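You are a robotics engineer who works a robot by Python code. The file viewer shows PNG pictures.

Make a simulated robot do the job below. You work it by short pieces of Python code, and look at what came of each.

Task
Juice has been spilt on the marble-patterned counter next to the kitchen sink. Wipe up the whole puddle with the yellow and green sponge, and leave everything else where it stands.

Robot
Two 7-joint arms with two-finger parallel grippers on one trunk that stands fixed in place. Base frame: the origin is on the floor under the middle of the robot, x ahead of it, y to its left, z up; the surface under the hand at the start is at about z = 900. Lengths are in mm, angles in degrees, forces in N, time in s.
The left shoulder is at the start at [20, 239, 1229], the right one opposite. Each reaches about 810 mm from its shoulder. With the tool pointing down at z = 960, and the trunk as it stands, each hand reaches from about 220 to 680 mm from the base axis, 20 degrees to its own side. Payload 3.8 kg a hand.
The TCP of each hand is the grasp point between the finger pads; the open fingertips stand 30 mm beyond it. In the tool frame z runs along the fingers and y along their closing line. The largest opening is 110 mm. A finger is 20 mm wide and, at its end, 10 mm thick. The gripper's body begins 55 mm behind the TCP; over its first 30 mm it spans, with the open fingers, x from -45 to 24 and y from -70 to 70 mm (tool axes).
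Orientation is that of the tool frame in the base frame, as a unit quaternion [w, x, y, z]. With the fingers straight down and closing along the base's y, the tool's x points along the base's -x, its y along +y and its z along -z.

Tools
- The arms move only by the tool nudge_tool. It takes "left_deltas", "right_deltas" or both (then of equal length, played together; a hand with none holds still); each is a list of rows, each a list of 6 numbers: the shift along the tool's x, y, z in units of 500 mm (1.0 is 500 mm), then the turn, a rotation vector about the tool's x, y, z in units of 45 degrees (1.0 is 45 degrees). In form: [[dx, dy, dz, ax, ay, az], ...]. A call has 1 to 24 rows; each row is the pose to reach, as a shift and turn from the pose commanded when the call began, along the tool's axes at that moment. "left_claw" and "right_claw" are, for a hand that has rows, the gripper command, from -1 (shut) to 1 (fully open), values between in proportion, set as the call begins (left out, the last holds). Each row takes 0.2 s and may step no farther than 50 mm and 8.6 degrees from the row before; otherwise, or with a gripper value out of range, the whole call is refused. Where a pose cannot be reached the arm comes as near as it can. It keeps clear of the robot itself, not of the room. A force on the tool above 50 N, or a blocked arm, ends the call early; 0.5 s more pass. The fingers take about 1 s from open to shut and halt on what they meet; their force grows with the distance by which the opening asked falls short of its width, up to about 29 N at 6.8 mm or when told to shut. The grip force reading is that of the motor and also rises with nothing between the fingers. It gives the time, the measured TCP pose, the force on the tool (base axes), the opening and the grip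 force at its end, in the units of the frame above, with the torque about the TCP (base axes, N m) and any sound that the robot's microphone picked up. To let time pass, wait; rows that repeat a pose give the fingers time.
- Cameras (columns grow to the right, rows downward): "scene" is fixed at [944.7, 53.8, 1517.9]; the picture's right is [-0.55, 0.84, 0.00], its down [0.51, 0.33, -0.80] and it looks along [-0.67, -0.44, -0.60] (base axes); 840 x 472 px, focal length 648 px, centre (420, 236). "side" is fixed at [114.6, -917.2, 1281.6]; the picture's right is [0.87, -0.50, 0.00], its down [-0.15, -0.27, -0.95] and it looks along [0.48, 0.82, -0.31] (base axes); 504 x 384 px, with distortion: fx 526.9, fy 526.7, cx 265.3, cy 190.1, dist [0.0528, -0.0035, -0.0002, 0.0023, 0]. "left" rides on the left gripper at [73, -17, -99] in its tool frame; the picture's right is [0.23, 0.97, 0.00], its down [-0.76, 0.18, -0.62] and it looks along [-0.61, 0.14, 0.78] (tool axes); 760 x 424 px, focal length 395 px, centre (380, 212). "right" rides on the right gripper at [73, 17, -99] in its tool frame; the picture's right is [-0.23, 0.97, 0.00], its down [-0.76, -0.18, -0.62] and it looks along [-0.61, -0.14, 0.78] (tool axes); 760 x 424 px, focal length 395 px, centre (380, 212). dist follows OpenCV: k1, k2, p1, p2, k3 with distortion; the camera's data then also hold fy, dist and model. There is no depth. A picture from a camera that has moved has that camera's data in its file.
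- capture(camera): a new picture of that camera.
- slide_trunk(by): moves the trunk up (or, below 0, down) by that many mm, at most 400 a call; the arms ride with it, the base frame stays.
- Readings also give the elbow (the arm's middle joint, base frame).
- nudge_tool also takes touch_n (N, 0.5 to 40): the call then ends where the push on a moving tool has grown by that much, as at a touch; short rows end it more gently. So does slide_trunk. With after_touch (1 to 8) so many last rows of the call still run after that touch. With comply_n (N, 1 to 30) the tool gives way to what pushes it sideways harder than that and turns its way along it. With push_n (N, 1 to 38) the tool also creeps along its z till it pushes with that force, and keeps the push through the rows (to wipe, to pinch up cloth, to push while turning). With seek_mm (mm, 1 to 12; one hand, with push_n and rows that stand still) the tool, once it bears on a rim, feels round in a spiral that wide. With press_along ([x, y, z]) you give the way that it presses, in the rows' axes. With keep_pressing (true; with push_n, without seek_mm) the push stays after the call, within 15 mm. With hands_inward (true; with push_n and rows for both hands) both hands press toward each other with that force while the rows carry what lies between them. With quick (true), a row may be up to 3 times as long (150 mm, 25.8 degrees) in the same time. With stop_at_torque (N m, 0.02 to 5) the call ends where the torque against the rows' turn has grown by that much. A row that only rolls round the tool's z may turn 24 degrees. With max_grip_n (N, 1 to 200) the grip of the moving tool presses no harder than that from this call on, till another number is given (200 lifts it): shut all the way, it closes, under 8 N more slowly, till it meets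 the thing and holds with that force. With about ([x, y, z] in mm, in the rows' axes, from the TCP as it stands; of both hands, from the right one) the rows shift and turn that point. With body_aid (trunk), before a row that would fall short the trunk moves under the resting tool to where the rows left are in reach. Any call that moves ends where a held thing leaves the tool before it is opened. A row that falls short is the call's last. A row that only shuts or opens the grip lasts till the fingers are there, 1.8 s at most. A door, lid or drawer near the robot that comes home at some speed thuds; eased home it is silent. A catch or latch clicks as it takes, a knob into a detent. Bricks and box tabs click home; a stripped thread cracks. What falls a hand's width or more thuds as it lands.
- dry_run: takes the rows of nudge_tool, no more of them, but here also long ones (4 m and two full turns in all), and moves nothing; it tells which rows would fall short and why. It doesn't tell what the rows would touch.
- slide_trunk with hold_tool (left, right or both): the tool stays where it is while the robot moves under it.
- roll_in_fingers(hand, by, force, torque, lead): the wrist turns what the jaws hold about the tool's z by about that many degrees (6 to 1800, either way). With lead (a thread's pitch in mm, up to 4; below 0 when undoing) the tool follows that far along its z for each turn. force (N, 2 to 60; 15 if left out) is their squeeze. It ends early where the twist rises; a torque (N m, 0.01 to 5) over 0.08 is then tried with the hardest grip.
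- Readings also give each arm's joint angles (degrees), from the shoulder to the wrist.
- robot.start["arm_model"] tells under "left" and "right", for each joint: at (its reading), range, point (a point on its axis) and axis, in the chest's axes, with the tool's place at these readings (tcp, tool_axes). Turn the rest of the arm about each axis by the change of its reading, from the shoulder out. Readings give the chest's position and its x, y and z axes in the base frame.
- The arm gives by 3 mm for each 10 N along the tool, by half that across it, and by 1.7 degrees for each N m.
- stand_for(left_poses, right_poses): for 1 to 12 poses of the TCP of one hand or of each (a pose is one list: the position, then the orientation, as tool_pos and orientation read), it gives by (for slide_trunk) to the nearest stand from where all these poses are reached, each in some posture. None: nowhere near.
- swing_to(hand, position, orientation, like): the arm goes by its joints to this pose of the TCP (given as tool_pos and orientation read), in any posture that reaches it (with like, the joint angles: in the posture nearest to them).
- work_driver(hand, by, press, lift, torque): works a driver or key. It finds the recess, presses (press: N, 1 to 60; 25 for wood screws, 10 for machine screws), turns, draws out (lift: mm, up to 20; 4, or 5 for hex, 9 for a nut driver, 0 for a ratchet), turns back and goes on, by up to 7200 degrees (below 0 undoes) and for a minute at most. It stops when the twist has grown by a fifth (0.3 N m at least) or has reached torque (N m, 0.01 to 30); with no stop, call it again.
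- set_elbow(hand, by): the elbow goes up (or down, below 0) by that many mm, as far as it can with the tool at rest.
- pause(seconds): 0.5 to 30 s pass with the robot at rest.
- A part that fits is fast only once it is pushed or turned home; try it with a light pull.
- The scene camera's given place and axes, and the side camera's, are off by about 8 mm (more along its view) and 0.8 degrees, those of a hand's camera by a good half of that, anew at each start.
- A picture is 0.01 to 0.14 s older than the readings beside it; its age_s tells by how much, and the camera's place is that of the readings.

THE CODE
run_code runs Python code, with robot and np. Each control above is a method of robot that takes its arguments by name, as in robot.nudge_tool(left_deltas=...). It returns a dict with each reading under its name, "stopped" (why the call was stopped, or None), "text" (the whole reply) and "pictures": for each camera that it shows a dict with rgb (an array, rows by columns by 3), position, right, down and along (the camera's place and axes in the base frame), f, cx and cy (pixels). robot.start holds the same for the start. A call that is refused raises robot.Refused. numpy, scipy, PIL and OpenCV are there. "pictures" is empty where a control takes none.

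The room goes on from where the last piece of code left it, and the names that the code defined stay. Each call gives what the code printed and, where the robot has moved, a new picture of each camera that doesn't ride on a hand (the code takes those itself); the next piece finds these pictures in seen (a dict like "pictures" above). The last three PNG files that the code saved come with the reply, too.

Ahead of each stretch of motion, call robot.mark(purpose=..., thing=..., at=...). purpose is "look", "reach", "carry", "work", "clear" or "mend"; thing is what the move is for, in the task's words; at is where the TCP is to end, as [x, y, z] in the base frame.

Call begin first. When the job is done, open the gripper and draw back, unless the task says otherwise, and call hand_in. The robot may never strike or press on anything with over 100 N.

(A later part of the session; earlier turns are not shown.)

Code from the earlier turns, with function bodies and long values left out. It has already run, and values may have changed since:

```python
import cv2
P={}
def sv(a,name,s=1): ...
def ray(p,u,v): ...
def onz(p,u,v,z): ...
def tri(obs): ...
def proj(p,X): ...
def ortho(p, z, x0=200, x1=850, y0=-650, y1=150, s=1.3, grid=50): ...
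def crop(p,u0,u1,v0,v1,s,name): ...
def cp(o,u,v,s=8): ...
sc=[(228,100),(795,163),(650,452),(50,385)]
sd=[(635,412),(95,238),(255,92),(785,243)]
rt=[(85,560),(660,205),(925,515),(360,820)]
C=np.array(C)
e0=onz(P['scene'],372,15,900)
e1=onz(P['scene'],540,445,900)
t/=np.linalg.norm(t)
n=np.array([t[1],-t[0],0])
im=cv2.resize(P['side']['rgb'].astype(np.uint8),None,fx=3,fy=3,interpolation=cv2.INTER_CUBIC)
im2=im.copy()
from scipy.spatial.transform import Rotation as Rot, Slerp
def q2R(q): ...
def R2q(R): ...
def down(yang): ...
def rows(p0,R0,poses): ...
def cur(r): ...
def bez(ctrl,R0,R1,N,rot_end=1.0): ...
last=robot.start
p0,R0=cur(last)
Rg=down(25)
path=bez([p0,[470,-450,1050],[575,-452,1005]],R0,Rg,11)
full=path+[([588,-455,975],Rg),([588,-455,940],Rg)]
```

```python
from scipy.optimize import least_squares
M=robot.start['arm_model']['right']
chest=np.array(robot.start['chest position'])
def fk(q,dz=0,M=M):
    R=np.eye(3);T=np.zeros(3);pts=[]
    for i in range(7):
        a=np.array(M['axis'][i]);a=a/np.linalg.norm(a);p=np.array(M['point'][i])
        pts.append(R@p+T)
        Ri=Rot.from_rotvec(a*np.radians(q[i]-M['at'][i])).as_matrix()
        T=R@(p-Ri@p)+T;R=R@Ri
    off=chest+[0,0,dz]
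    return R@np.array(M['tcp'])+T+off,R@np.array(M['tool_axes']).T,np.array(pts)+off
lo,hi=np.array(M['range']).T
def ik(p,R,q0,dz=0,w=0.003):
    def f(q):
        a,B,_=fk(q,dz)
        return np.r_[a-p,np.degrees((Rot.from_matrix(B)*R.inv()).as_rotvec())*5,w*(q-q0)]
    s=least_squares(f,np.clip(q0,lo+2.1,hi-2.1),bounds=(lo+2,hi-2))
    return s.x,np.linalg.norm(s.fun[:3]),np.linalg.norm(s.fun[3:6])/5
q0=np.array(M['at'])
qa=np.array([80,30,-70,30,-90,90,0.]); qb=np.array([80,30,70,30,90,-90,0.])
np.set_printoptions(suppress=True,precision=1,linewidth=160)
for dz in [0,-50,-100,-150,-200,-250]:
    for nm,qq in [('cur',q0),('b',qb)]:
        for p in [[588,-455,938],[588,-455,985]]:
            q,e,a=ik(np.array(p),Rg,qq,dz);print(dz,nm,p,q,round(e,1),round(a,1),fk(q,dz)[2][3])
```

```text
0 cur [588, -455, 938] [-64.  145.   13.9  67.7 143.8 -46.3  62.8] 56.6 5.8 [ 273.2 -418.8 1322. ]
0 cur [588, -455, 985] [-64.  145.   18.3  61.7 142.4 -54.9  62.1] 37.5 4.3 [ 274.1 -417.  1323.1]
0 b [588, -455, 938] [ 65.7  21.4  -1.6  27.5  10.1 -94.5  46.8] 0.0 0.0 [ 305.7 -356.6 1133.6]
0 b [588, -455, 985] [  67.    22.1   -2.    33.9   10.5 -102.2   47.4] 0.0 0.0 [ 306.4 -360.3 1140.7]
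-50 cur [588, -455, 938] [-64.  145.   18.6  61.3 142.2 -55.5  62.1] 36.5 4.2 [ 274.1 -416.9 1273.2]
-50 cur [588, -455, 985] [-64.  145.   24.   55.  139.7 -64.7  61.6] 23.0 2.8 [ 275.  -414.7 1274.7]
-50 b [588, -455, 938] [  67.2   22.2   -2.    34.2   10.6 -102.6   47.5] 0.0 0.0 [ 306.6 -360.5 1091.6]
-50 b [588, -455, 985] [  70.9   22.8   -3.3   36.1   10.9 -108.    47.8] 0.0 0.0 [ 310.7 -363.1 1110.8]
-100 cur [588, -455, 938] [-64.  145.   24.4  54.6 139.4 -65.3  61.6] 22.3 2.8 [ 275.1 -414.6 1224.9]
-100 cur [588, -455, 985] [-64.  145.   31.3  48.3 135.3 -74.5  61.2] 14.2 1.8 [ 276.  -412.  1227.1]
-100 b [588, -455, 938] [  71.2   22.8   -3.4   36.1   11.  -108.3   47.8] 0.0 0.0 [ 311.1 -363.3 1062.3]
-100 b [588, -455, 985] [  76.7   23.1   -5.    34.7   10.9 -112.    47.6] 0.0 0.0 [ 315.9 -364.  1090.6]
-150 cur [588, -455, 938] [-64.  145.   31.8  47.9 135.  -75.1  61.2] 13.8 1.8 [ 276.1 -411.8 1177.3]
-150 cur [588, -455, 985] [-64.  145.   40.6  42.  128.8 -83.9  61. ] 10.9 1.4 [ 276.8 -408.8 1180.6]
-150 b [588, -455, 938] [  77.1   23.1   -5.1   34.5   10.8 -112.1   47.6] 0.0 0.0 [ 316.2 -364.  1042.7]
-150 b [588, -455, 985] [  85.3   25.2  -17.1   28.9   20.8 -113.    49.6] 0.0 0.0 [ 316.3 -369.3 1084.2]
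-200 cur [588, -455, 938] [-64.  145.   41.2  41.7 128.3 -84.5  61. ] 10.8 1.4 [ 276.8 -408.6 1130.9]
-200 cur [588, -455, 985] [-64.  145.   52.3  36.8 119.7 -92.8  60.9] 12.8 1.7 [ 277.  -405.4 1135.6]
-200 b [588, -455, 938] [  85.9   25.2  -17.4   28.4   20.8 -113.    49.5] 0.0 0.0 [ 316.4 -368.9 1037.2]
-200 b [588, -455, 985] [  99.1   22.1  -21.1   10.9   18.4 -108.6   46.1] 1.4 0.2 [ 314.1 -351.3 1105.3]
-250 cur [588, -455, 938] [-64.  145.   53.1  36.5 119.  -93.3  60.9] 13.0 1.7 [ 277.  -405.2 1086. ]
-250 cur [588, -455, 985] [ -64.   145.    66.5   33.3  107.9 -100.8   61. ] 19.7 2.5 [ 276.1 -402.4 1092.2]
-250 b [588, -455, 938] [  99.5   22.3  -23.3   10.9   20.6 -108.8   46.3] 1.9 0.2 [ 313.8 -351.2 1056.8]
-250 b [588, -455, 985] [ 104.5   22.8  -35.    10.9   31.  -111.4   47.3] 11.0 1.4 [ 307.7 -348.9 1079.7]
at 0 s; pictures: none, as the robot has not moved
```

```python
pre=np.array([570,-447,1005.])
for q3 in [-30,-50,-70,-90,-110]:
    q,e,a=ik(pre,Rg,np.array([85,35,q3,35,-q3,-95,55.]),0,w=0.01)
    print('---',q,round(e,1),fk(q)[2][3])
    for s in np.linspace(0,1,9):
        p,R,pts=fk(q0+(q-q0)*s)
        print(round(s,2),'tcp',p,'n',round((p-e0)@n),'tilt',round(np.degrees(np.arccos(-R[2,2])),1),'wrist',pts[5],'n',round((pts[5]-e0)@n),'elbow',pts[3])
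```

```text
--- [  64.1   33.1  -26.6   48.8   40.  -106.4   60.4] 0.0 [ 280.6 -404.5 1132.6]
0.0 tcp [ 383.8 -450.4 1136.1] n 184 tilt 0.0 wrist [ 383.8 -450.4 1326.1] n 184 elbow [  96.5 -524.6 1363.4]
0.12 tcp [ 383.7 -529.3 1140.7] n 241 tilt 6.9 wrist [ 361.1 -527.4 1329.4] n 224 elbow [  63.  -548.  1319.1]
0.25 tcp [ 377.8 -589.9 1120.9] n 281 tilt 10.6 wrist [ 342.8 -588.4 1307.7] n 255 elbow [  48.1 -560.3 1265.4]
0.38 tcp [ 378.8 -624.8 1082.1] n 307 tilt 11.9 wrist [ 339.8 -627.5 1268. ] n 281 elbow [  54.1 -561.  1210. ]
0.5 tcp [ 394.8 -631.2 1035.7] n 322 tilt 11.5 wrist [ 358.3 -640.9 1222. ] n 304 elbow [  80.  -550.1 1160.7]
0.62 tcp [ 427.4 -610.4  995.5] n 330 tilt 10.3 wrist [ 398.2 -627.5 1182.5] n 322 elbow [ 122.2 -528.  1124.5]
0.75 tcp [ 472.7 -567.9  973. ] n 331 tilt 8.4 wrist [ 453.8 -588.3 1161. ] n 332 elbow [ 174.8 -495.5 1106.5]
0.88 tcp [ 523.  -510.9  975.4] n 325 tilt 5.3 wrist [ 515.  -526.5 1164.6] n 330 elbow [ 230.2 -453.9 1109.3]
1.0 tcp [ 570. -447. 1005.] n 311 tilt 0.0 wrist [ 570. -447. 1195.] n 311 elbow [ 280.6 -404.5 1132.6]
--- [  69.5   39.   -47.    48.8   58.1 -100.4   65.7] 0.0 [ 274.2 -425.8 1156.7]
0.0 tcp [ 383.8 -450.4 1136.1] n 184 tilt 0.0 wrist [ 383.8 -450.4 1326.1] n 184 elbow [  96.5 -524.6 1363.4]
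0.12 tcp [ 379.1 -526.7 1134. ] n 236 tilt 5.5 wrist [ 361.1 -529.6 1323.1] n 226 elbow [  62.5 -547.1 1322.3]
0.25 tcp [ 371.5 -581.6 1107.9] n 270 tilt 8.8 wrist [ 343.7 -590.  1295.7] n 257 elbow [  47.2 -559.6 1271.8]
0.38 tcp [ 373.3 -609.7 1065.3] n 292 tilt 10.6 wrist [ 342.7 -626.3 1252. ] n 283 elbow [  52.5 -561.6 1219.5]
0.5 tcp [ 391.2 -610.  1018.6] n 304 tilt 11.5 wrist [ 363.4 -635.8 1204.8] n 304 elbow [  77.7 -553.1 1173.3]
0.62 tcp [ 425.5 -586.5  981.2] n 311 tilt 11.7 wrist [ 404.7 -618.8 1167.3] n 320 elbow [ 119.1 -534.4 1140.2]
0.75 tcp [ 471.4 -546.1  963.2] n 314 tilt 10.4 wrist [ 459.8 -578.3 1150.1] n 329 elbow [ 170.7 -506.2 1125.3]
0.88 tcp [ 521.8 -497.2  970.5] n 314 tilt 6.7 wrist [ 518.5 -519.  1159.2] n 327 elbow [ 224.9 -469.5 1130.9]
1.0 tcp [ 570. -447. 1005.] n 311 tilt 0.0 wrist [ 570. -447. 1195.] n 311 elbow [ 274.2 -425.8 1156.7]
--- [ 77.1  42.6 -67.6  48.8  74.  -93.7  68.7] 0.0 [ 271.3 -438.  1183.9]
0.0 tcp [ 383.8 -450.4 1136.1] n 184 tilt 0.0 wrist [ 383.8 -450.4 1326.1] n 184 elbow [  96.5 -524.6 1363.4]
0.12 tcp [ 374.8 -525.1 1127.6] n 232 tilt 5.1 wrist [ 360.  -532.8 1316.8] n 227 elbow [  61.3 -546.7 1324.1]
0.25 tcp [ 365.5 -575.1 1095. ] n 261 tilt 8.9 wrist [ 342.5 -593.3 1282.7] n 259 elbow [  45.5 -559.3 1275.1]
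0.38 tcp [ 368.  -596.2 1047.8] n 278 tilt 11.9 wrist [ 343.  -626.6 1233.7] n 283 elbow [  51.2 -561.9 1224.5]
0.5 tcp [ 387.8 -590.   999.8] n 288 tilt 14.3 wrist [ 366.2 -631.4 1184. ] n 303 elbow [  77.3 -554.4 1180.9]
0.62 tcp [ 423.7 -562.7  964.3] n 293 tilt 15.1 wrist [ 409.6 -610.  1147.8] n 317 elbow [ 119.5 -537.4 1151.4]
0.75 tcp [ 470.2 -523.7  950.4] n 297 tilt 13.4 wrist [ 464.9 -567.6 1135.2] n 325 elbow [ 171.2 -511.6 1141.2]
0.88 tcp [ 520.8 -482.7  963.2] n 303 tilt 8.6 wrist [ 521.7 -510.9 1151.1] n 324 elbow [ 224.5 -478.  1152.4]
1.0 tcp [ 570. -447. 1005.] n 311 tilt 0.0 wrist [ 570. -447. 1195.] n 311 elbow [ 271.3 -438.  1183.9]
--- [ 85.5  44.  -88.1  48.8  88.3 -87.   69.8] 0.0 [ 271.4 -442.3 1211.5]
0.0 tcp [ 383.8 -450.4 1136.1] n 184 tilt 0.0 wrist [ 383.8 -450.4 1326.1] n 184 elbow [  96.5 -524.6 1363.4]
0.12 tcp [ 370.6 -523.8 1120.8] n 228 tilt 5.4 wrist [ 358.2 -536.7 1310. ] n 229 elbow [  59.7 -546.8 1324.5]
0.25 tcp [ 359.6 -568.7 1081. ] n 253 tilt 10.5 wrist [ 340.2 -597.3 1267.8] n 260 elbow [  43.6 -559.4 1275.2]
0.38 tcp [ 363.1 -582.  1028.4] n 265 tilt 15.1 wrist [ 342.2 -626.9 1211.9] n 283 elbow [  50.6 -561.9 1225. ]
0.5 tcp [ 385.  -567.9  978.5] n 270 tilt 18.4 wrist [ 368.4 -625.7 1158.8] n 300 elbow [  79.  -554.5 1183.1]
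0.62 tcp [ 422.4 -535.9  944.6] n 273 tilt 19.5 wrist [ 414.3 -598.7 1123.7] n 312 elbow [ 123.5 -537.6 1157.6]
0.75 tcp [ 469.2 -498.3  934.8] n 278 tilt 17.1 wrist [ 470.1 -554.2 1116.4] n 319 elbow [ 176.3 -512.4 1153.4]
0.88 tcp [ 519.9 -466.3  953.7] n 290 tilt 10.7 wrist [ 525.1 -501.1 1140.4] n 319 elbow [ 228.5 -480.1 1172. ]
1.0 tcp [ 570. -447. 1005.] n 311 tilt 0.0 wrist [ 570. -447. 1195.] n 311 elbow [ 271.4 -442.3 1211.5]
--- [  94.1   43.1 -108.6   48.8  102.8  -80.2   69.1] 0.0 [ 274.3 -439.4 1239. ]
0.0 tcp [ 383.8 -450.4 1136.1] n 184 tilt 0.0 wrist [ 383.8 -450.4 1326.1] n 184 elbow [  96.5 -524.6 1363.4]
0.12 tcp [ 366.2 -522.3 1112.9] n 224 tilt 6.5 wrist [ 356.  -541.3 1301.7] n 231 elbow [  57.8 -547.4 1323.4]
0.25 tcp [ 353.8 -560.6 1064.6] n 243 tilt 13.4 wrist [ 337.3 -601.3 1249.5] n 261 elbow [  42.  -559.9 1272.2]
0.38 tcp [ 358.6 -564.1 1005.9] n 249 tilt 19.6 wrist [ 341.4 -625.4 1184.9] n 281 elbow [  51.4 -561.8 1221. ]
0.5 tcp [ 382.6 -540.2  953.9] n 248 tilt 23.8 wrist [ 371.  -616.1 1127.7] n 295 elbow [  83.5 -553.2 1180.5]
0.62 tcp [ 420.9 -502.7  921.6] n 248 tilt 24.8 wrist [ 419.5 -582.5 1094. ] n 304 elbow [ 131.5 -535.1 1159.3]
0.75 tcp [ 467.4 -467.3  915.9] n 255 tilt 21.5 wrist [ 475.6 -536.3 1092.7] n 310 elbow [ 186.  -509.  1162.3]
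0.88 tcp [ 518.3 -446.9  941.5] n 275 tilt 13.1 wrist [ 528.7 -488.8 1126.5] n 313 elbow [ 236.7 -476.5 1190.1]
1.0 tcp [ 570. -447. 1005.] n 311 tilt 0.0 wrist [ 570. -447. 1195.] n 311 elbow [ 274.3 -439.4 1239. ]
at 0 s; pictures: none, as the robot has not moved
```

```python
shelf=np.array([[344,1300],[329,1325],[314,1350],[298,1375],[283,1400]])
def evalswing(pre,R,q3,verbose=False):
    q,e,a=ik(np.array(pre,float),R,np.array([70,45,q3,65,-q3,-100,55.]),0,w=0.01)
    S=[fk(q0+(q-q0)*s) for s in np.linspace(0,1,21)]
    T=np.array([s[0] for s in S]);W=np.array([s[2][5] for s in S])
    cl=min(np.linalg.norm(shelf-[(w-e0)@n,w[2]],axis=1).min() for w in W)
    d=(T[-1]-T[0]);L=np.linalg.norm(d);d/=L
    dev=max(np.linalg.norm(x-T[0]-d*np.clip((x-T[0])@d,0,L)) for x in T)
    tilt=max(np.degrees(np.arccos(-s[1][2,2].clip(-1,1))) for s in S)
    print(pre,q3,q,'e',round(e,1),'shelf',round(cl),'zmin',round(T[:,2].min()),'dev',round(dev),'tilt',round(tilt),'tmin',round((W@t).min()),'len',round(np.linalg.norm(np.diff(T,axis=0),axis=1).sum()),'elb',S[-1][2][3])
    if verbose: print(T[::2])
    return q
for pre in [[570,-447,1005],[540,-435,1010],[510,-430,1020],[480,-430,1030],[450,-430,1040],[420,-440,1060]]:
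    for q3 in [-20,-45,-70]:
        evalswing(pre,Rg,q3)
```

```text
[570, -447, 1005] -20 [  62.4   29.6  -17.2   48.8   30.5 -108.7   56.9] e 0.0 shelf 67 zmin 974 dev 205 tilt 13 tmin -197 len 547 elb [ 284.9 -391.5 1123.6]
[570, -447, 1005] -45 [  67.4   37.2  -40.1   48.8   52.3 -102.5   64.2] e 0.0 shelf 74 zmin 966 dev 188 tilt 11 tmin -190 len 516 elb [ 275.9 -419.7 1148.1]
[570, -447, 1005] -70 [ 75.7  42.2 -64.1  48.8  71.3 -94.9  68.4] e 0.0 shelf 81 zmin 953 dev 179 tilt 14 tmin -188 len 504 elb [ 271.5 -436.5 1179.1]
[540, -435, 1010] -20 [  56.2   35.9  -21.7   64.3   41.5 -113.    65.9] e 0.0 shelf 84 zmin 986 dev 172 tilt 9 tmin -170 len 464 elb [ 257.1 -420.  1104.1]
[540, -435, 1010] -45 [  61.2   42.7  -38.    64.3   56.3 -106.7   71.8] e 0.0 shelf 87 zmin 983 dev 163 tilt 8 tmin -168 len 448 elb [ 249.3 -444.9 1130.4]
[540, -435, 1010] -70 [ 72.1  49.  -62.5  64.3  73.4 -97.   76.4] e 0.0 shelf 92 zmin 975 dev 157 tilt 12 tmin -169 len 440 elb [ 243.9 -465.9 1172.1]
[510, -430, 1020] -20 [  53.9   44.3  -28.7   75.6   54.4 -113.    74.9] e 0.0 shelf 95 zmin 1001 dev 146 tilt 6 tmin -153 len 396 elb [ 229.4 -454.8 1109.6]
[510, -430, 1020] -45 [  57.    47.6  -36.3   75.6   60.5 -109.4   77.4] e 0.0 shelf 96 zmin 1000 dev 143 tilt 7 tmin -153 len 391 elb [ 225.6 -466.1 1124.8]
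[510, -430, 1020] -70 [ 70.2  54.8 -61.7  75.6  76.  -98.5  81.9] e 0.0 shelf 99 zmin 994 dev 139 tilt 10 tmin -156 len 386 elb [ 219.  -488.4 1173.3]
[480, -430, 1030] -20 [  51.6   50.9  -30.6   84.7   62.2 -113.    80.7] e 0.0 shelf 103 zmin 1016 dev 127 tilt 5 tmin -141 len 340 elb [ 204.  -480.3 1116.5]
[480, -430, 1030] -45 [  53.7   52.9  -35.1   84.7   65.2 -110.7   81.9] e 0.0 shelf 103 zmin 1016 dev 126 tilt 5 tmin -141 len 339 elb [ 201.6 -486.5 1126.4]
[480, -430, 1030] -70 [ 69.1  60.5 -61.4  84.7  78.9 -99.1  85.8] e 0.0 shelf 105 zmin 1011 dev 124 tilt 9 tmin -147 len 339 elb [ 194.1 -507.5 1178.8]
[450, -430, 1040] -20 [  48.7   56.5  -30.2   92.8   68.  -113.    85.2] e 0.0 shelf 109 zmin 1030 dev 111 tilt 4 tmin -130 len 291 elb [ 179.4 -500.5 1124. ]
[450, -430, 1040] -45 [  51.3   58.7  -35.    92.8   70.8 -110.4   86.3] e 0.0 shelf 109 zmin 1030 dev 110 tilt 5 tmin -131 len 290 elb [ 176.8 -506.4 1135.4]
[450, -430, 1040] -70 [ 68.8  66.  -61.7  92.8  81.9 -99.1  89.1] e 0.0 shelf 109 zmin 1026 dev 111 tilt 8 tmin -139 len 296 elb [ 169.2 -523.6 1187.1]
[420, -440, 1060] -20 [  47.1   63.1  -29.    99.    74.2 -113.    87.7] e 0.0 shelf 112 zmin 1053 dev 96 tilt 4 tmin -124 len 238 elb [ 153.4 -520.7 1141.2]
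[420, -440, 1060] -45 [  51.9   66.3  -36.8   99.    77.8 -109.1   88.8] e 0.0 shelf 112 zmin 1053 dev 96 tilt 4 tmin -126 len 239 elb [ 149.1 -527.7 1158.7]
[420, -440, 1060] -70 [  70.2   71.9  -61.9   99.    85.4 -100.    90.2] e 0.0 shelf 112 zmin 1049 dev 100 tilt 7 tmin -135 len 252 elb [ 141.8 -538.1 1200.9]
at 0 s; pictures: none, as the robot has not moved
```

```python
pre=[528,-408,1020]
qp=evalswing(pre,Rg,-70,True)
for p,R in [([588,-455,940],Rg),([540,-186,940],down(45)),([420,-300,940],down(45))]:
    q,e,a=ik(np.array(p),R,qp);print(p,q,e,fk(q)[2][3])
robot.mark(purpose='reach',thing='yellow and green sponge',at=[588,-455,941])
def rep(r):
    print(r['stopped'],'t',r['time_s'],'pos',r['right_tool_pos'],'q',r['right_orientation'],'F',r['right_contact_force'],'M',r['right_moment'],'w',r['right_gripper_width'],'g',r['right_grasp_force'],'J',r['right_joint angles'],'elb',r['right_elbow'])
last=robot.swing_to(hand='right',position=pre,orientation=R2q(Rg),like=[float(x) for x in qp])
print(last['text'])
H1=robot.capture(camera='right')['pictures']['right'];sv(H1['rgb'],'h.png',2)
```

```text
[528, -408, 1020] -70 [ 71.4  50.3 -62.   72.2  74.5 -99.   82.8] e 0.0 shelf 98 zmin 986 dev 146 tilt 12 tmin -158 len 420 elb [ 238.2 -471.1 1171.4]
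[[ 383.8 -450.4 1136.1]
 [ 372.7 -499.3 1130.3]
 [ 362.3 -534.7 1112.7]
 [ 357.4 -555.2 1086.3]
 [ 361.3 -560.9 1056. ]
 [ 374.7 -553.1 1026.7]
 [ 397.  -534.  1003.2]
 [ 426.  -506.7  989. ]
 [ 459.2 -474.6  986.4]
 [ 494.  -440.8  996.6]
 [ 528.  -408.  1020. ]]
[588, -455, 940] [ 74.2  32.8 -65.7  27.9  70.2 -85.4  58.1] 0.0007585013404245861 [ 297.7 -391.7 1164. ]
[540, -186, 940] [ 67.3  27.4 -69.3  73.4  68.  -93.2  86.7] 3.9532748847715825e-05 [ 299.5 -363.6 1124.7]
[420, -300, 940] [ 57.9  57.  -66.7 106.9  72.7 -90.8  91.2] 0.00010102731273684253 [ 193.7 -495.5 1134.8]
time_s: 3.6
left_tool_pos: [421.8, -22.0, 1140.8]
left_orientation: [0.001, -0.001, 1.0, 0.0]
left_contact_force: [0.2, 0.0, 0.6]
left_moment: [-0.01, 0.01, -0.03]
left_gripper_width: 110.2
left_grasp_force: 0.1
left_joint angles: [93.5, 8.3, -76.5, 87.6, -87.0, 104.1, -99.9]
left_elbow: [342.2, 259.3, 1253.4]
right_tool_pos: [527.6, -406.7, 1019.8]
right_orientation: [0.0, 0.538, 0.843, -0.001]
right_contact_force: [0.2, -0.4, 0.4]
right_moment: [-0.04, 0.0, -0.02]
right_gripper_width: 110.1
right_grasp_force: 0.1
right_joint angles: [69.7, 49.7, -58.7, 72.3, 72.6, -100.5, 82.5]
right_elbow: [238.9, -468.9, 1164.8]
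trunk travel left (down, up): [-326.0, 244.0]
chest position: [-0.5, -0.9, 1230.3]
chest axes: [[1.0, 0.0001, 0.0001], [-0.0001, 1.0, 0.0], [-0.0001, 0.0, 1.0]]
at 4 s; pictures: scene, side, h.png
```

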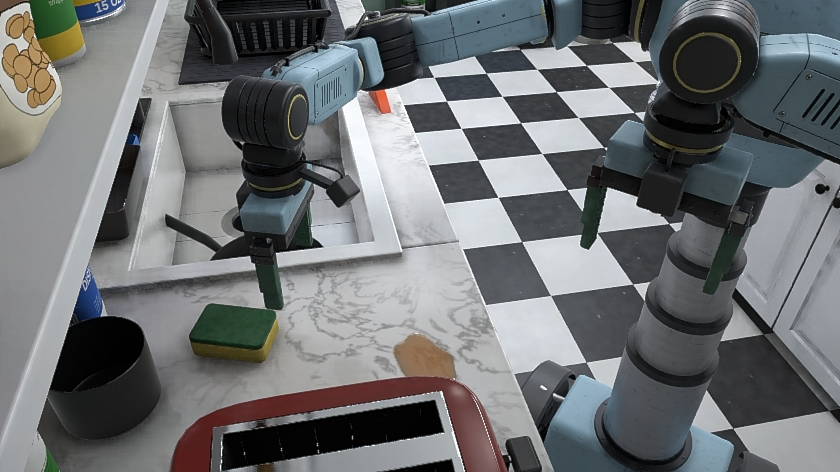

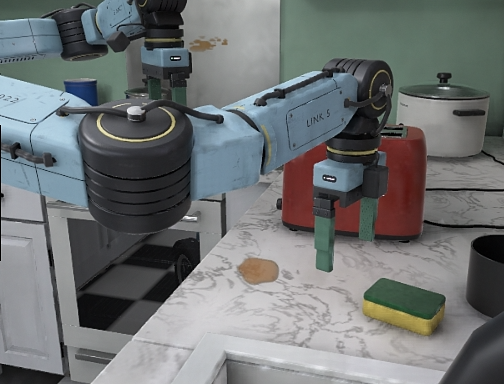

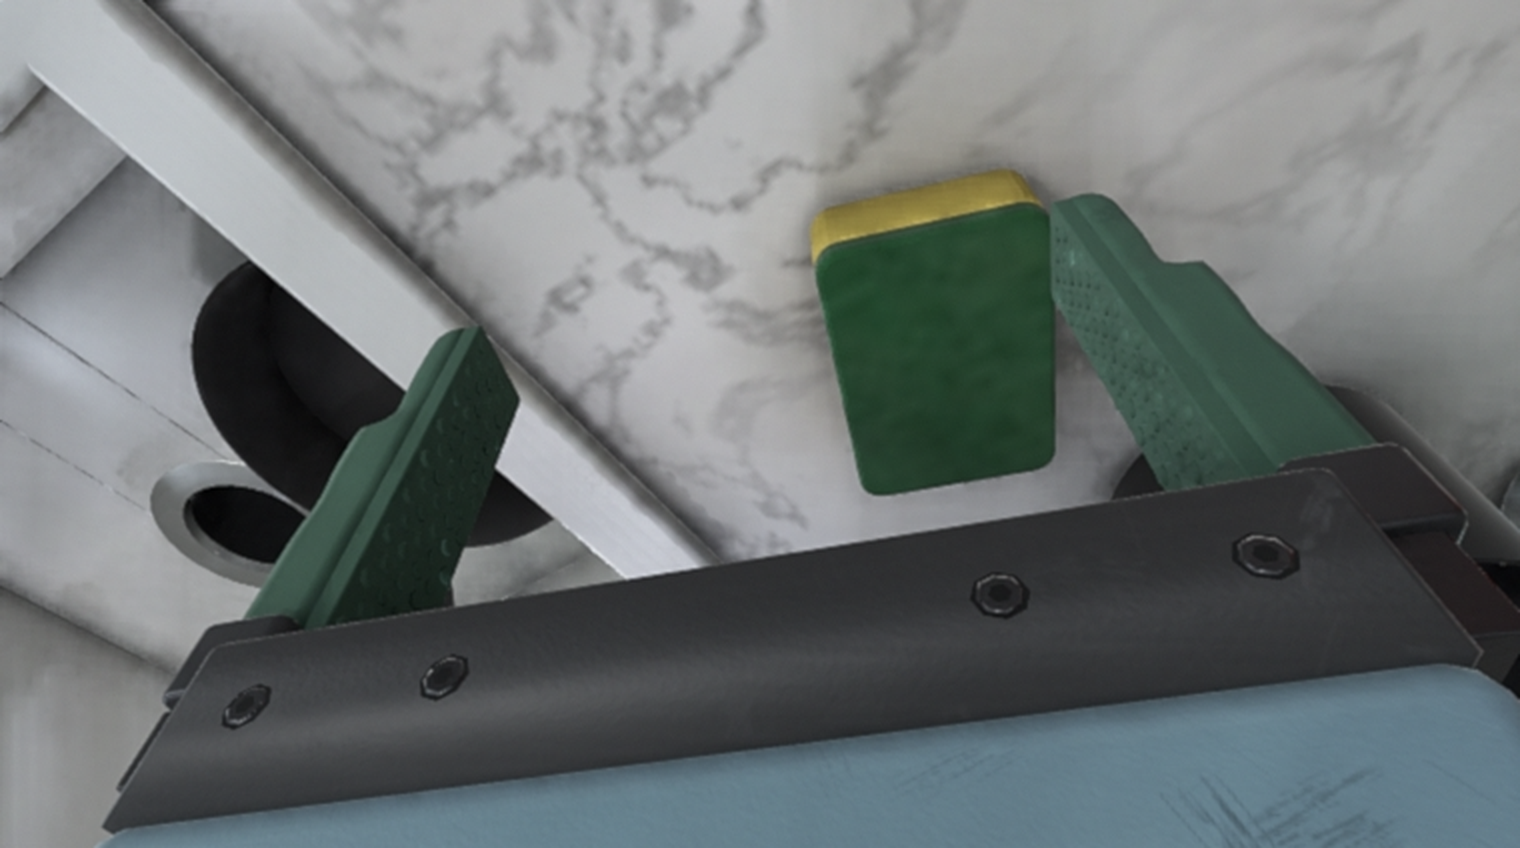

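```python
h1=[(866/2,499/2),(812/2,250/2),(1049/2,196/2),(1055/2,465/2)]
for z in [926,930,934]:
    Q=np.array([onz(H1,*a,z) for a in h1]);print(z,Q.mean(0).round(1),[round(np.linalg.norm(Q[i]-Q[(i+1)%4]),1) for i in range(4)], [round(np.degrees(np.arctan2(*(Q[(i+1)%4]-Q[i])[1::-1])),1) for i in range(4)])
for a,c in zip(h1,rt): print(tri([(H1,*a),(P['right'],*cp((360,170),*c))]))
# marble matches through top-down maps
cams={'scene':P['scene'],'side':P['side'],'r0':P['right'],'r1':H1,'l':P['left']}
def og(p):
    g=cv2.cvtColor(ortho(p,900,300,750,-600,-50,1,0),cv2.COLOR_RGB2GRAY).astype(np.float32)
    return cv2.GaussianBlur(g,(0,0),1.2)-cv2.GaussianBlur(g,(0,0),8)
G={k:og(p) for k,p in cams.items()}
obs=[]
for x in range(380,640,25):
  for y in range(-500,-110,25):
    r,c=750-x,-50-y;T=G['side'][r-20:r+20,c-20:c+20]
    if T.std()<3 or T.std()>12: continue
    o={'side':proj(cams['side'],[x,y,900])}
    for k in cams:
        if k=='side':continue
        S=G[k][r-48:r+48,c-48:c+48];m=cv2.matchTemplate(S,T,cv2.TM_CCOEFF_NORMED);_,mx,_,l=cv2.minMaxLoc(m)
        if mx>0.8: o[k]=proj(cams[k],[x-(l[1]-28),y-(l[0]-28),900])
    X=np.array([x,y,900.])
    if len(o)>1 and (X-e0)@n>35 and X@t>10 and np.linalg.norm(X[:2]-[588,-455])>85: obs.append((X,o))
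print(len(obs),{k:sum(k in o for _,o in obs) for k in cams})
sp=[{'scene':cp((180,290),*a),'side':cp((350,265),*b),'r0':cp((360,170),*c),'r1':d} for a,b,c,d in zip(sc,sd,rt,h1)]
idx={'scene':0,'side':1,'r0':2,'r1':2,'l':3}
def corr(p,e):
    B=np.stack([p['right'],p['down'],p['along']],1);B2=B@Rot.from_rotvec(np.radians(e[3:])).as_matrix()
    q=dict(p);q['position']=p['position']+B@e[:3];q['right'],q['down'],q['along']=B2.T;return q
def f(v):
    E=v[:24].reshape(4,6);zc,zs=v[24:26];XY=v[26:].reshape(-1,2);cc={k:corr(cams[k],E[idx[k]]) for k in cams};res=[]
    for i,o in enumerate([o for _,o in obs]+sp):
        X=[*XY[i],zc if i<len(obs) else zs]
        for k,uv in o.items(): res+=list((proj(cc[k],X)-uv)/0.8)
    sig=np.array([[5,5,8,.5,.5,.5]]*2+[[3,3,4,.3,.3,.3]]*2)
    return np.r_[res,(E/sig).ravel()]
v0=np.r_[np.zeros(24),900,930,np.array([X[:2] for X,_ in obs]).ravel(),C[:,:2].ravel()]
s=least_squares(f,v0,loss='soft_l1',f_scale=2);E=s.x[:24].reshape(4,6)
print(np.round(E,2).tolist(),s.x[24:26],s.x[-8:].reshape(4,2),s.x[-8:].reshape(4,2).mean(0),np.sqrt(np.mean(s.fun**2)))
print(np.sqrt(np.diag(np.linalg.inv(s.jac.T@s.jac)))[24:26])
```

```text
926 [ 593.6 -451.9  926. ] [np.float64(93.7), np.float64(61.0), np.float64(93.4), np.float64(61.9)] [np.float64(115.2), np.float64(25.8), np.float64(-64.3), np.float64(-154.0)]
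930 [ 591.9 -449.4  930. ] [np.float64(91.7), np.float64(59.8), np.float64(91.5), np.float64(60.6)] [np.float64(115.2), np.float64(25.8), np.float64(-64.3), np.float64(-154.0)]
934 [ 590.2 -446.9  934. ] [np.float64(89.8), np.float64(58.5), np.float64(89.5), np.float64(59.3)] [np.float64(115.2), np.float64(25.8), np.float64(-64.3), np.float64(-154.0)]
(array([ 584.9, -506.2,  926.5]), [0.9, 0.9])
(array([ 546.5, -424.4,  922.7]), [0.0, 0.0])
(array([ 601.8, -397.1,  925.1]), [0.5, 0.5])
(array([ 640.9, -480. ,  926.6]), [0.1, 0.1])
58 {'scene': 43, 'side': 58, 'r0': 31, 'r1': 19, 'l': 17}
[[1.71, 4.85, -5.01, -0.15, 0.03, -0.96], [4.83, -7.42, -1.04, -0.0, -0.83, -0.29], [-0.23, 3.69, -11.82, -0.21, 0.09, -0.02], [-8.76, -11.22, 10.77, -1.89, -1.96, 1.73]] [903.7 934.1] [[ 585.9 -506.2]
 [ 545.5 -421.3]
 [ 602.3 -394.4]
 [ 643.8 -479.9]] [ 594.4 -450.4] 6.4379894119354875
[4. 4.]
at 4 s; pictures: none, as the robot has not moved
```

```python
for k in ['scene','r0','r1','l']:
    D=np.array([(onz(cams[k],*o[k],900)-X)[:2] for X,o in obs if k in o]);med=np.median(D,0);print(k,med)
    for X,o in obs:
        if k in o and np.linalg.norm((onz(cams[k],*o[k],900)-X)[:2]-med)>7: del o[k]
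obs=[(X,o) for X,o in obs if len(o)>1]
print(len(obs),{k:sum(k in o for _,o in obs) for k in cams})
v0=np.r_[np.zeros(24),900,930,np.array([X[:2] for X,_ in obs]).ravel(),C[:,:2].ravel()]
s=least_squares(f,v0,loss='soft_l1',f_scale=2);E=s.x[:24].reshape(4,6)
print(np.round(E,2).tolist(),s.x[24:26],s.x[-8:].reshape(4,2),s.x[-8:].reshape(4,2).mean(0),np.sqrt(np.mean(s.fun**2)))
zc=s.x[24]
def puddle(p,z):
    im=ortho(p,z,380,620,-360,-120,2,0).astype(float);m=((im[...,0]-im[...,2])>30)&(im[...,1]>90)&(im[...,0]>im[...,1])
    rr,cc=np.nonzero(m);return np.stack([620-(rr+.5)/2,-120-(cc+.5)/2],1)
for k in ['side','r0','l']:
    Q=puddle(corr(cams[k],E[idx[k]]),zc);print(k,Q.mean(0),len(Q)/4,'t',(Q@t[:2]).min(),(Q@t[:2]).max(),'n',(Q@n[:2]).min(),(Q@n[:2]).max())
for uv in [(293,231),(405,242)]:
    X=onz(corr(cams['side'],E[1]),*uv,zc);print('toaster foot',X,X@t,X@n)
for uv in [(200,263),(135,338)]:
    X=onz(corr(cams['side'],E[1]),*uv,zc);print('edge',X,X@t,X@n)
for uv in [(210,333),(400,368)]:
    X=onz(corr(cams['side'],E[1]),*uv,zc+12);print('sink rim',X,X@t,X@n)
```

```text
scene [-11.   -4.1]
r0 [-1.  7.]
r1 [4. 9.]
l [ 2. 22.]
57 {'scene': 43, 'side': 57, 'r0': 31, 'r1': 7, 'l': 14}
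[[1.24, 9.14, -2.8, -0.38, 0.13, -0.39], [0.91, 0.93, 0.97, 0.08, -0.4, -0.01], [-1.19, 0.21, -5.32, 0.03, 0.07, 0.28], [-5.02, -1.54, -2.13, 0.23, -0.25, 0.16]] [895.3 925.9] [[ 585.1 -507.6]
 [ 545.1 -422.4]
 [ 602.3 -395.8]
 [ 643.3 -481.7]] [ 594.  -451.9] 0.4360061416868641
side [ 488.9 -233.9] 4475.5 t 143.10617898162008 230.83307829287202 n 473.78516639703366 542.20278142371
r0 [ 489.  -234.1] 4784.5 t 141.3191805544522 232.50288946432616 n 472.73119646939955 543.590713585635
l [ 489.8 -233.8] 4576.75 t 143.21034543114345 231.82194418955407 n 473.45120416274284 543.2567513513442
toaster foot [ 627.3 -122.5  895.3] 366.6678904287008 523.5736565036525
toaster foot [ 776.  -267.9  895.3] 372.855153758245 731.4316313045815
edge [ 416.6 -164.4  895.3] 185.8650382564957 407.4148698499705
edge [ 259.6 -325.5  895.3] -38.95213923259598 414.5563078102507
sink rim [ 339.7 -380.4  907.3] -19.413727760421132 509.6075250578002
sink rim [ 497.5 -549.1  907.3] -22.850174760037113 740.6598398197002
at 4 s; pictures: none, as the robot has not moved
```

```python
Rg=down(25.5)
G0=np.array([593.5,-451,937.5])
p0,R0=cur(last)
path=bez([p0,[580,-442,1005],[G0[0],G0[1],990],G0],R0,Rg,8)
rw=rows(p0,R0,path)
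d=robot.dry_run(right_deltas=rw);print(d['text'])
if 'fall short' not in d['text']:
    last=robot.nudge_tool(right_deltas=rw);rep(last)
    H2=robot.capture(camera='right')['pictures']['right'];sv(H2['rgb'],'h.png',1.5)
    crop(robot.capture(camera='side')['pictures']['side'],330,480,220,360,6,'c1.png')
```

```text
every row is in reach
None t 5.7 pos [594.2, -451.0, 938.2] q [-0.002, 0.535, 0.845, 0.0] F [-1.4, 0.2, 0.3] M [-0.04, -0.04, 0.01] w 110.1 g 0.0 J [75.4, 27.9, -60.8, 18.5, 65.1, -84.7, 53.0] elb [310.0, -365.6, 1169.0]
at 6 s; pictures: scene, side, h.png, c1.png
```

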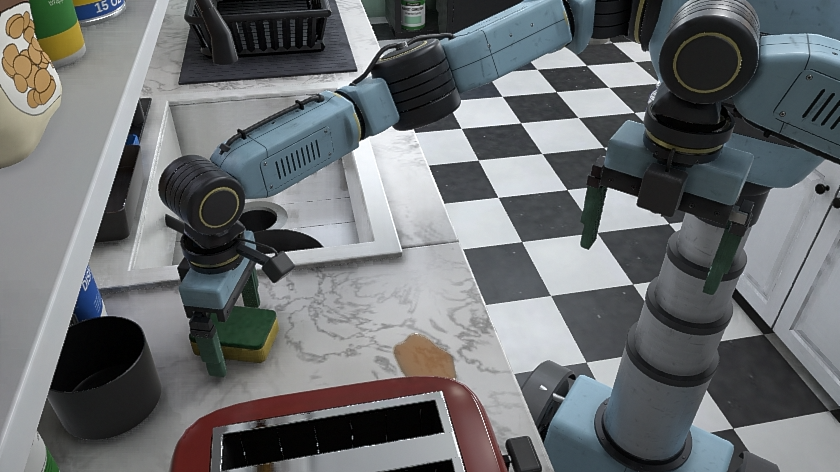

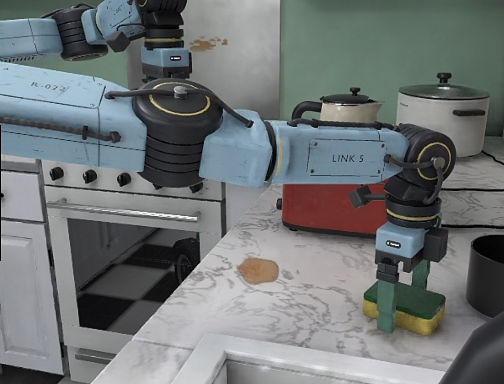

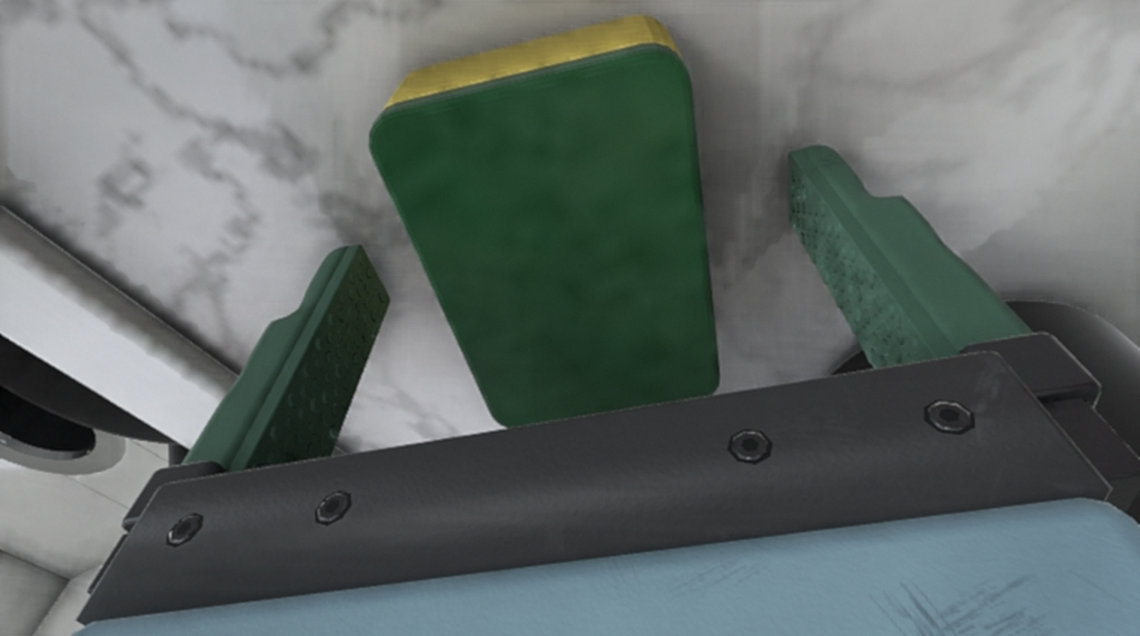

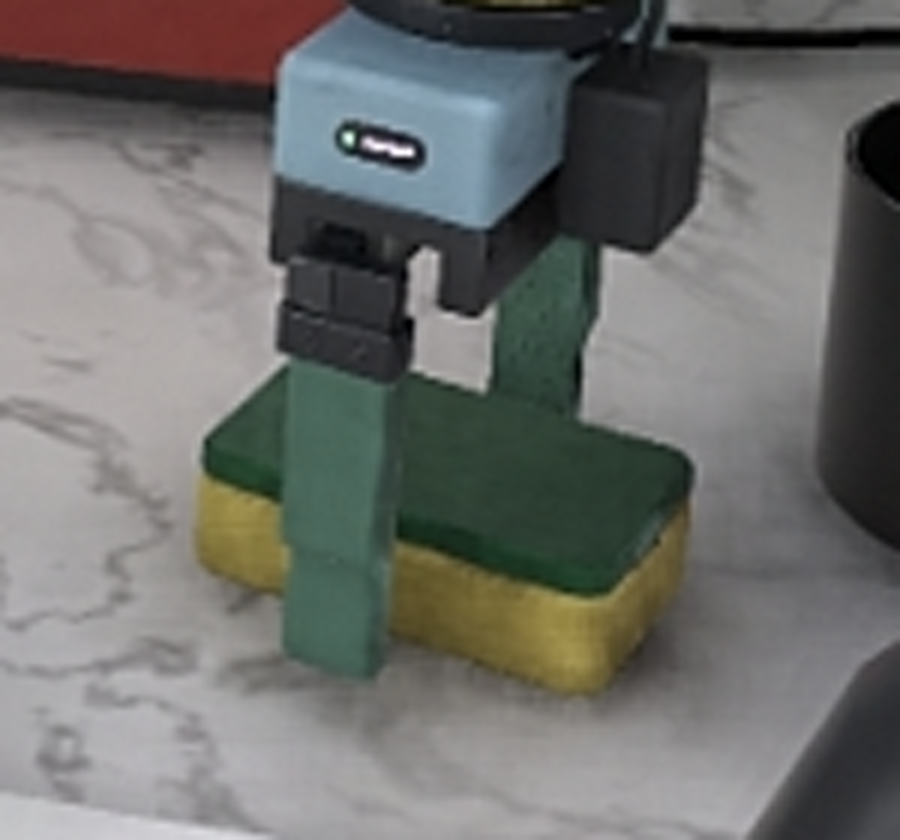

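```python
h2=[(501/1.5,433/1.5),(360/1.5,117/1.5),(684/1.5,35/1.5),(721/1.5,391/1.5)]
Z=[]
for a,b in zip(h1,h2):
    x,e=tri([(corr(H1,E[2]),*a),(corr(H2,E[2]),*b)]);print(x,e,tri([(H1,*a),(H2,*b)])[0]);Z.append(x[2])
if 921<np.mean(Z)<934:
    last=robot.nudge_tool(right_deltas=[[0]*6],right_claw=-1);rep(last)
    H3=robot.capture(camera='right')['pictures']['right'];sv(H3['rgb'],'h.png',1.5)
```

```text
[ 585.4 -507.3  928.3] [0.6, 0.6] [ 587.2 -510.5  923.8]
[ 545.7 -424.3  923.6] [1.2, 1.2] [ 547.1 -427.5  919. ]
[ 605.1 -398.2  917.9] [0.6, 0.6] [ 606.8 -401.3  912.5]
[ 642.  -480.3  927.1] [0.2, 0.2] [ 643.8 -483.3  922.3]
None t 7.7 pos [594.1, -452.0, 940.0] q [-0.001, 0.534, 0.845, 0.0] F [0.2, 0.0, 2.6] M [0.02, 0.03, 0.02] w 20.7 g 26.9 J [75.2, 28.4, -60.8, 19.6, 65.0, -84.9, 53.5] elb [311.6, -370.4, 1168.4]
at 8 s; pictures: scene, side, h.png
```

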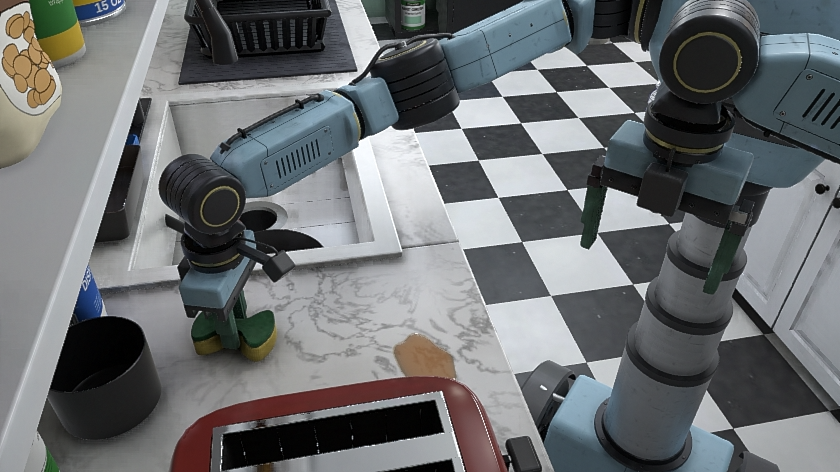

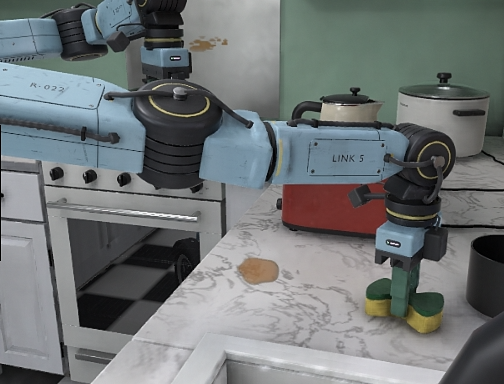

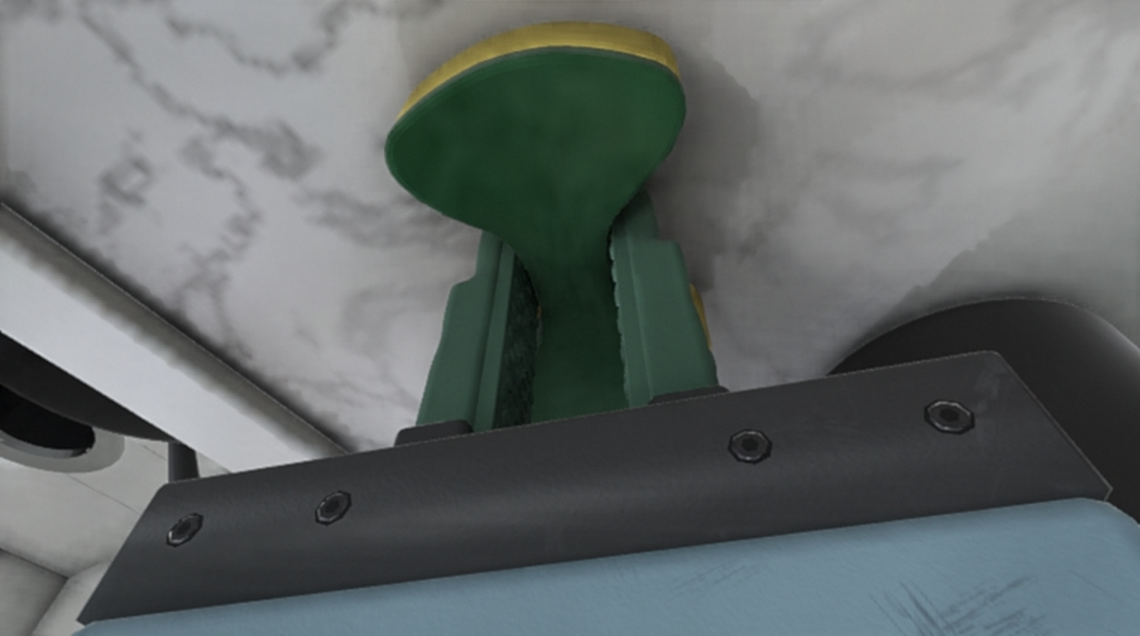

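```python
last=robot.nudge_tool(right_deltas=[[0]*6],right_claw=43/55-1);rep(last)
H3=robot.capture(camera='right')['pictures']['right'];sv(H3['rgb'],'h.png',1.5)
crop(robot.capture(camera='side')['pictures']['side'],330,480,220,360,6,'c1.png')
```

```text
None t 8.3 pos [593.3, -452.5, 938.1] q [-0.001, 0.534, 0.845, 0.0] F [-0.5, 0.0, 0.4] M [-0.02, -0.02, 0.03] w 45.0 g 6.0 J [75.0, 28.5, -60.8, 19.9, 65.0, -84.9, 53.6] elb [308.0, -366.0, 1166.0]
at 8 s; pictures: scene, side, h.png, c1.png
```

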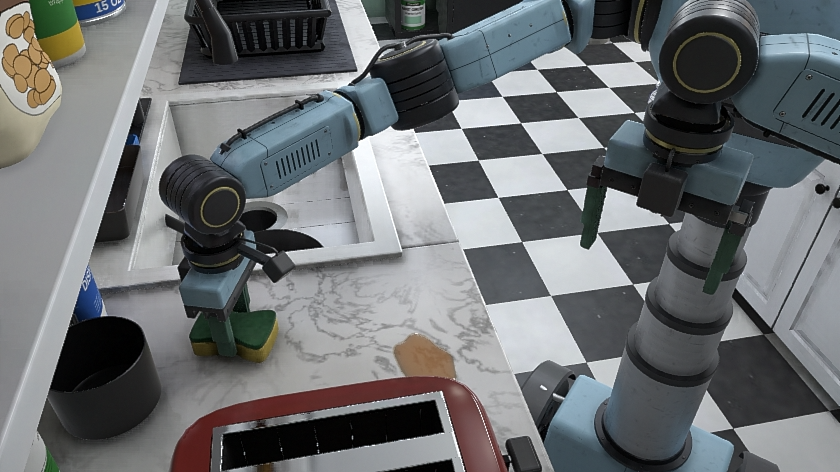

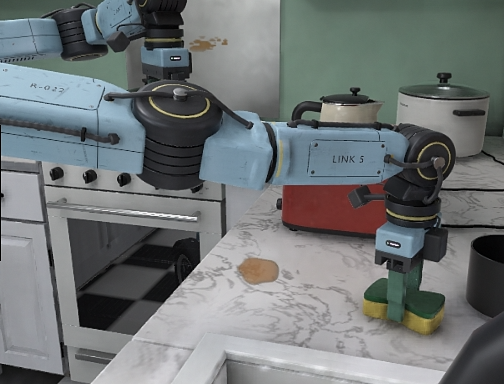

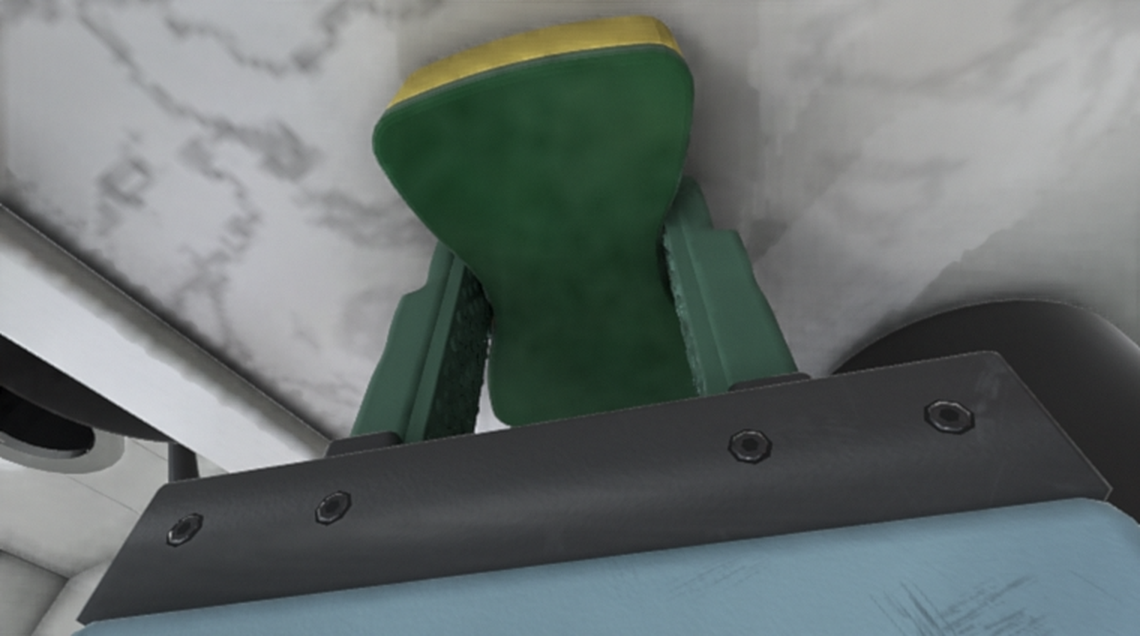

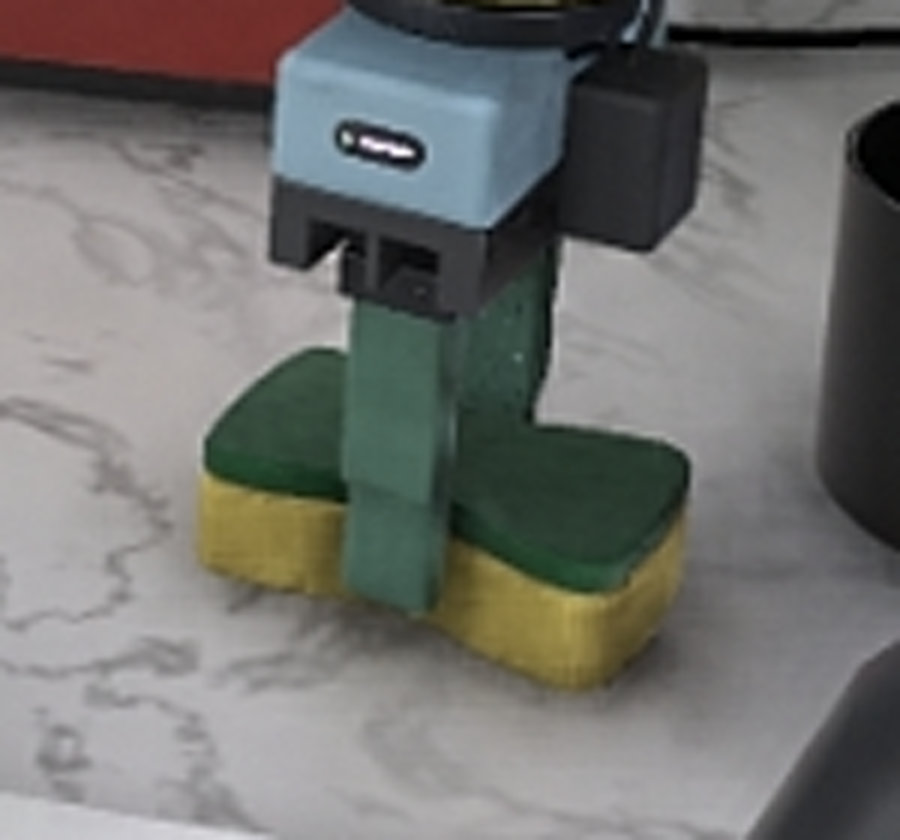

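```python
def TN(a,b,z): 
    p=a*t+b*n; return np.array([p[0],p[1],z])
Rw=down(44)
S0=TN(104,508,941)
p0,R0=cur(last)
path=bez([p0,p0+[-8,8,55],S0+[0,0,55],S0],R0,Rw,10,0.85)
rw=rows(p0,R0,path)
d=robot.dry_run(right_deltas=rw+rows(p0,R0,[(TN(255,508,935),Rw)]));print(d['text'],S0)
if 'fall short' not in d['text']:
    robot.mark(purpose='carry',thing='yellow and green sponge',at=[float(x) for x in S0])
    last=robot.nudge_tool(right_deltas=rw);rep(last)
def look():
    global V
    V={c:robot.capture(camera=c)['pictures'][c] for c in ['scene','side','left','right']}
    sv(np.vstack([V['right']['rgb'],V['left']['rgb']]),'h.png',1.5)
    crop(V['side'],180,360,210,340,6,'c1.png');crop(V['scene'],310,510,260,400,5,'c2.png')
look()
```

```text
every row is in reach [ 427.4 -293.6  941. ]
None t 10.8 pos [427.8, -292.3, 940.3] q [0.0, 0.389, 0.921, 0.003] F [-0.4, -0.4, 0.0] M [-0.01, 0.0, 0.01] w 44.2 g 6.7 J [55.5, 54.7, -62.8, 105.5, 71.1, -92.9, 91.4] elb [196.2, -486.6, 1121.5]
at 11 s; pictures: scene, side, h.png, c1.png, c2.png
```

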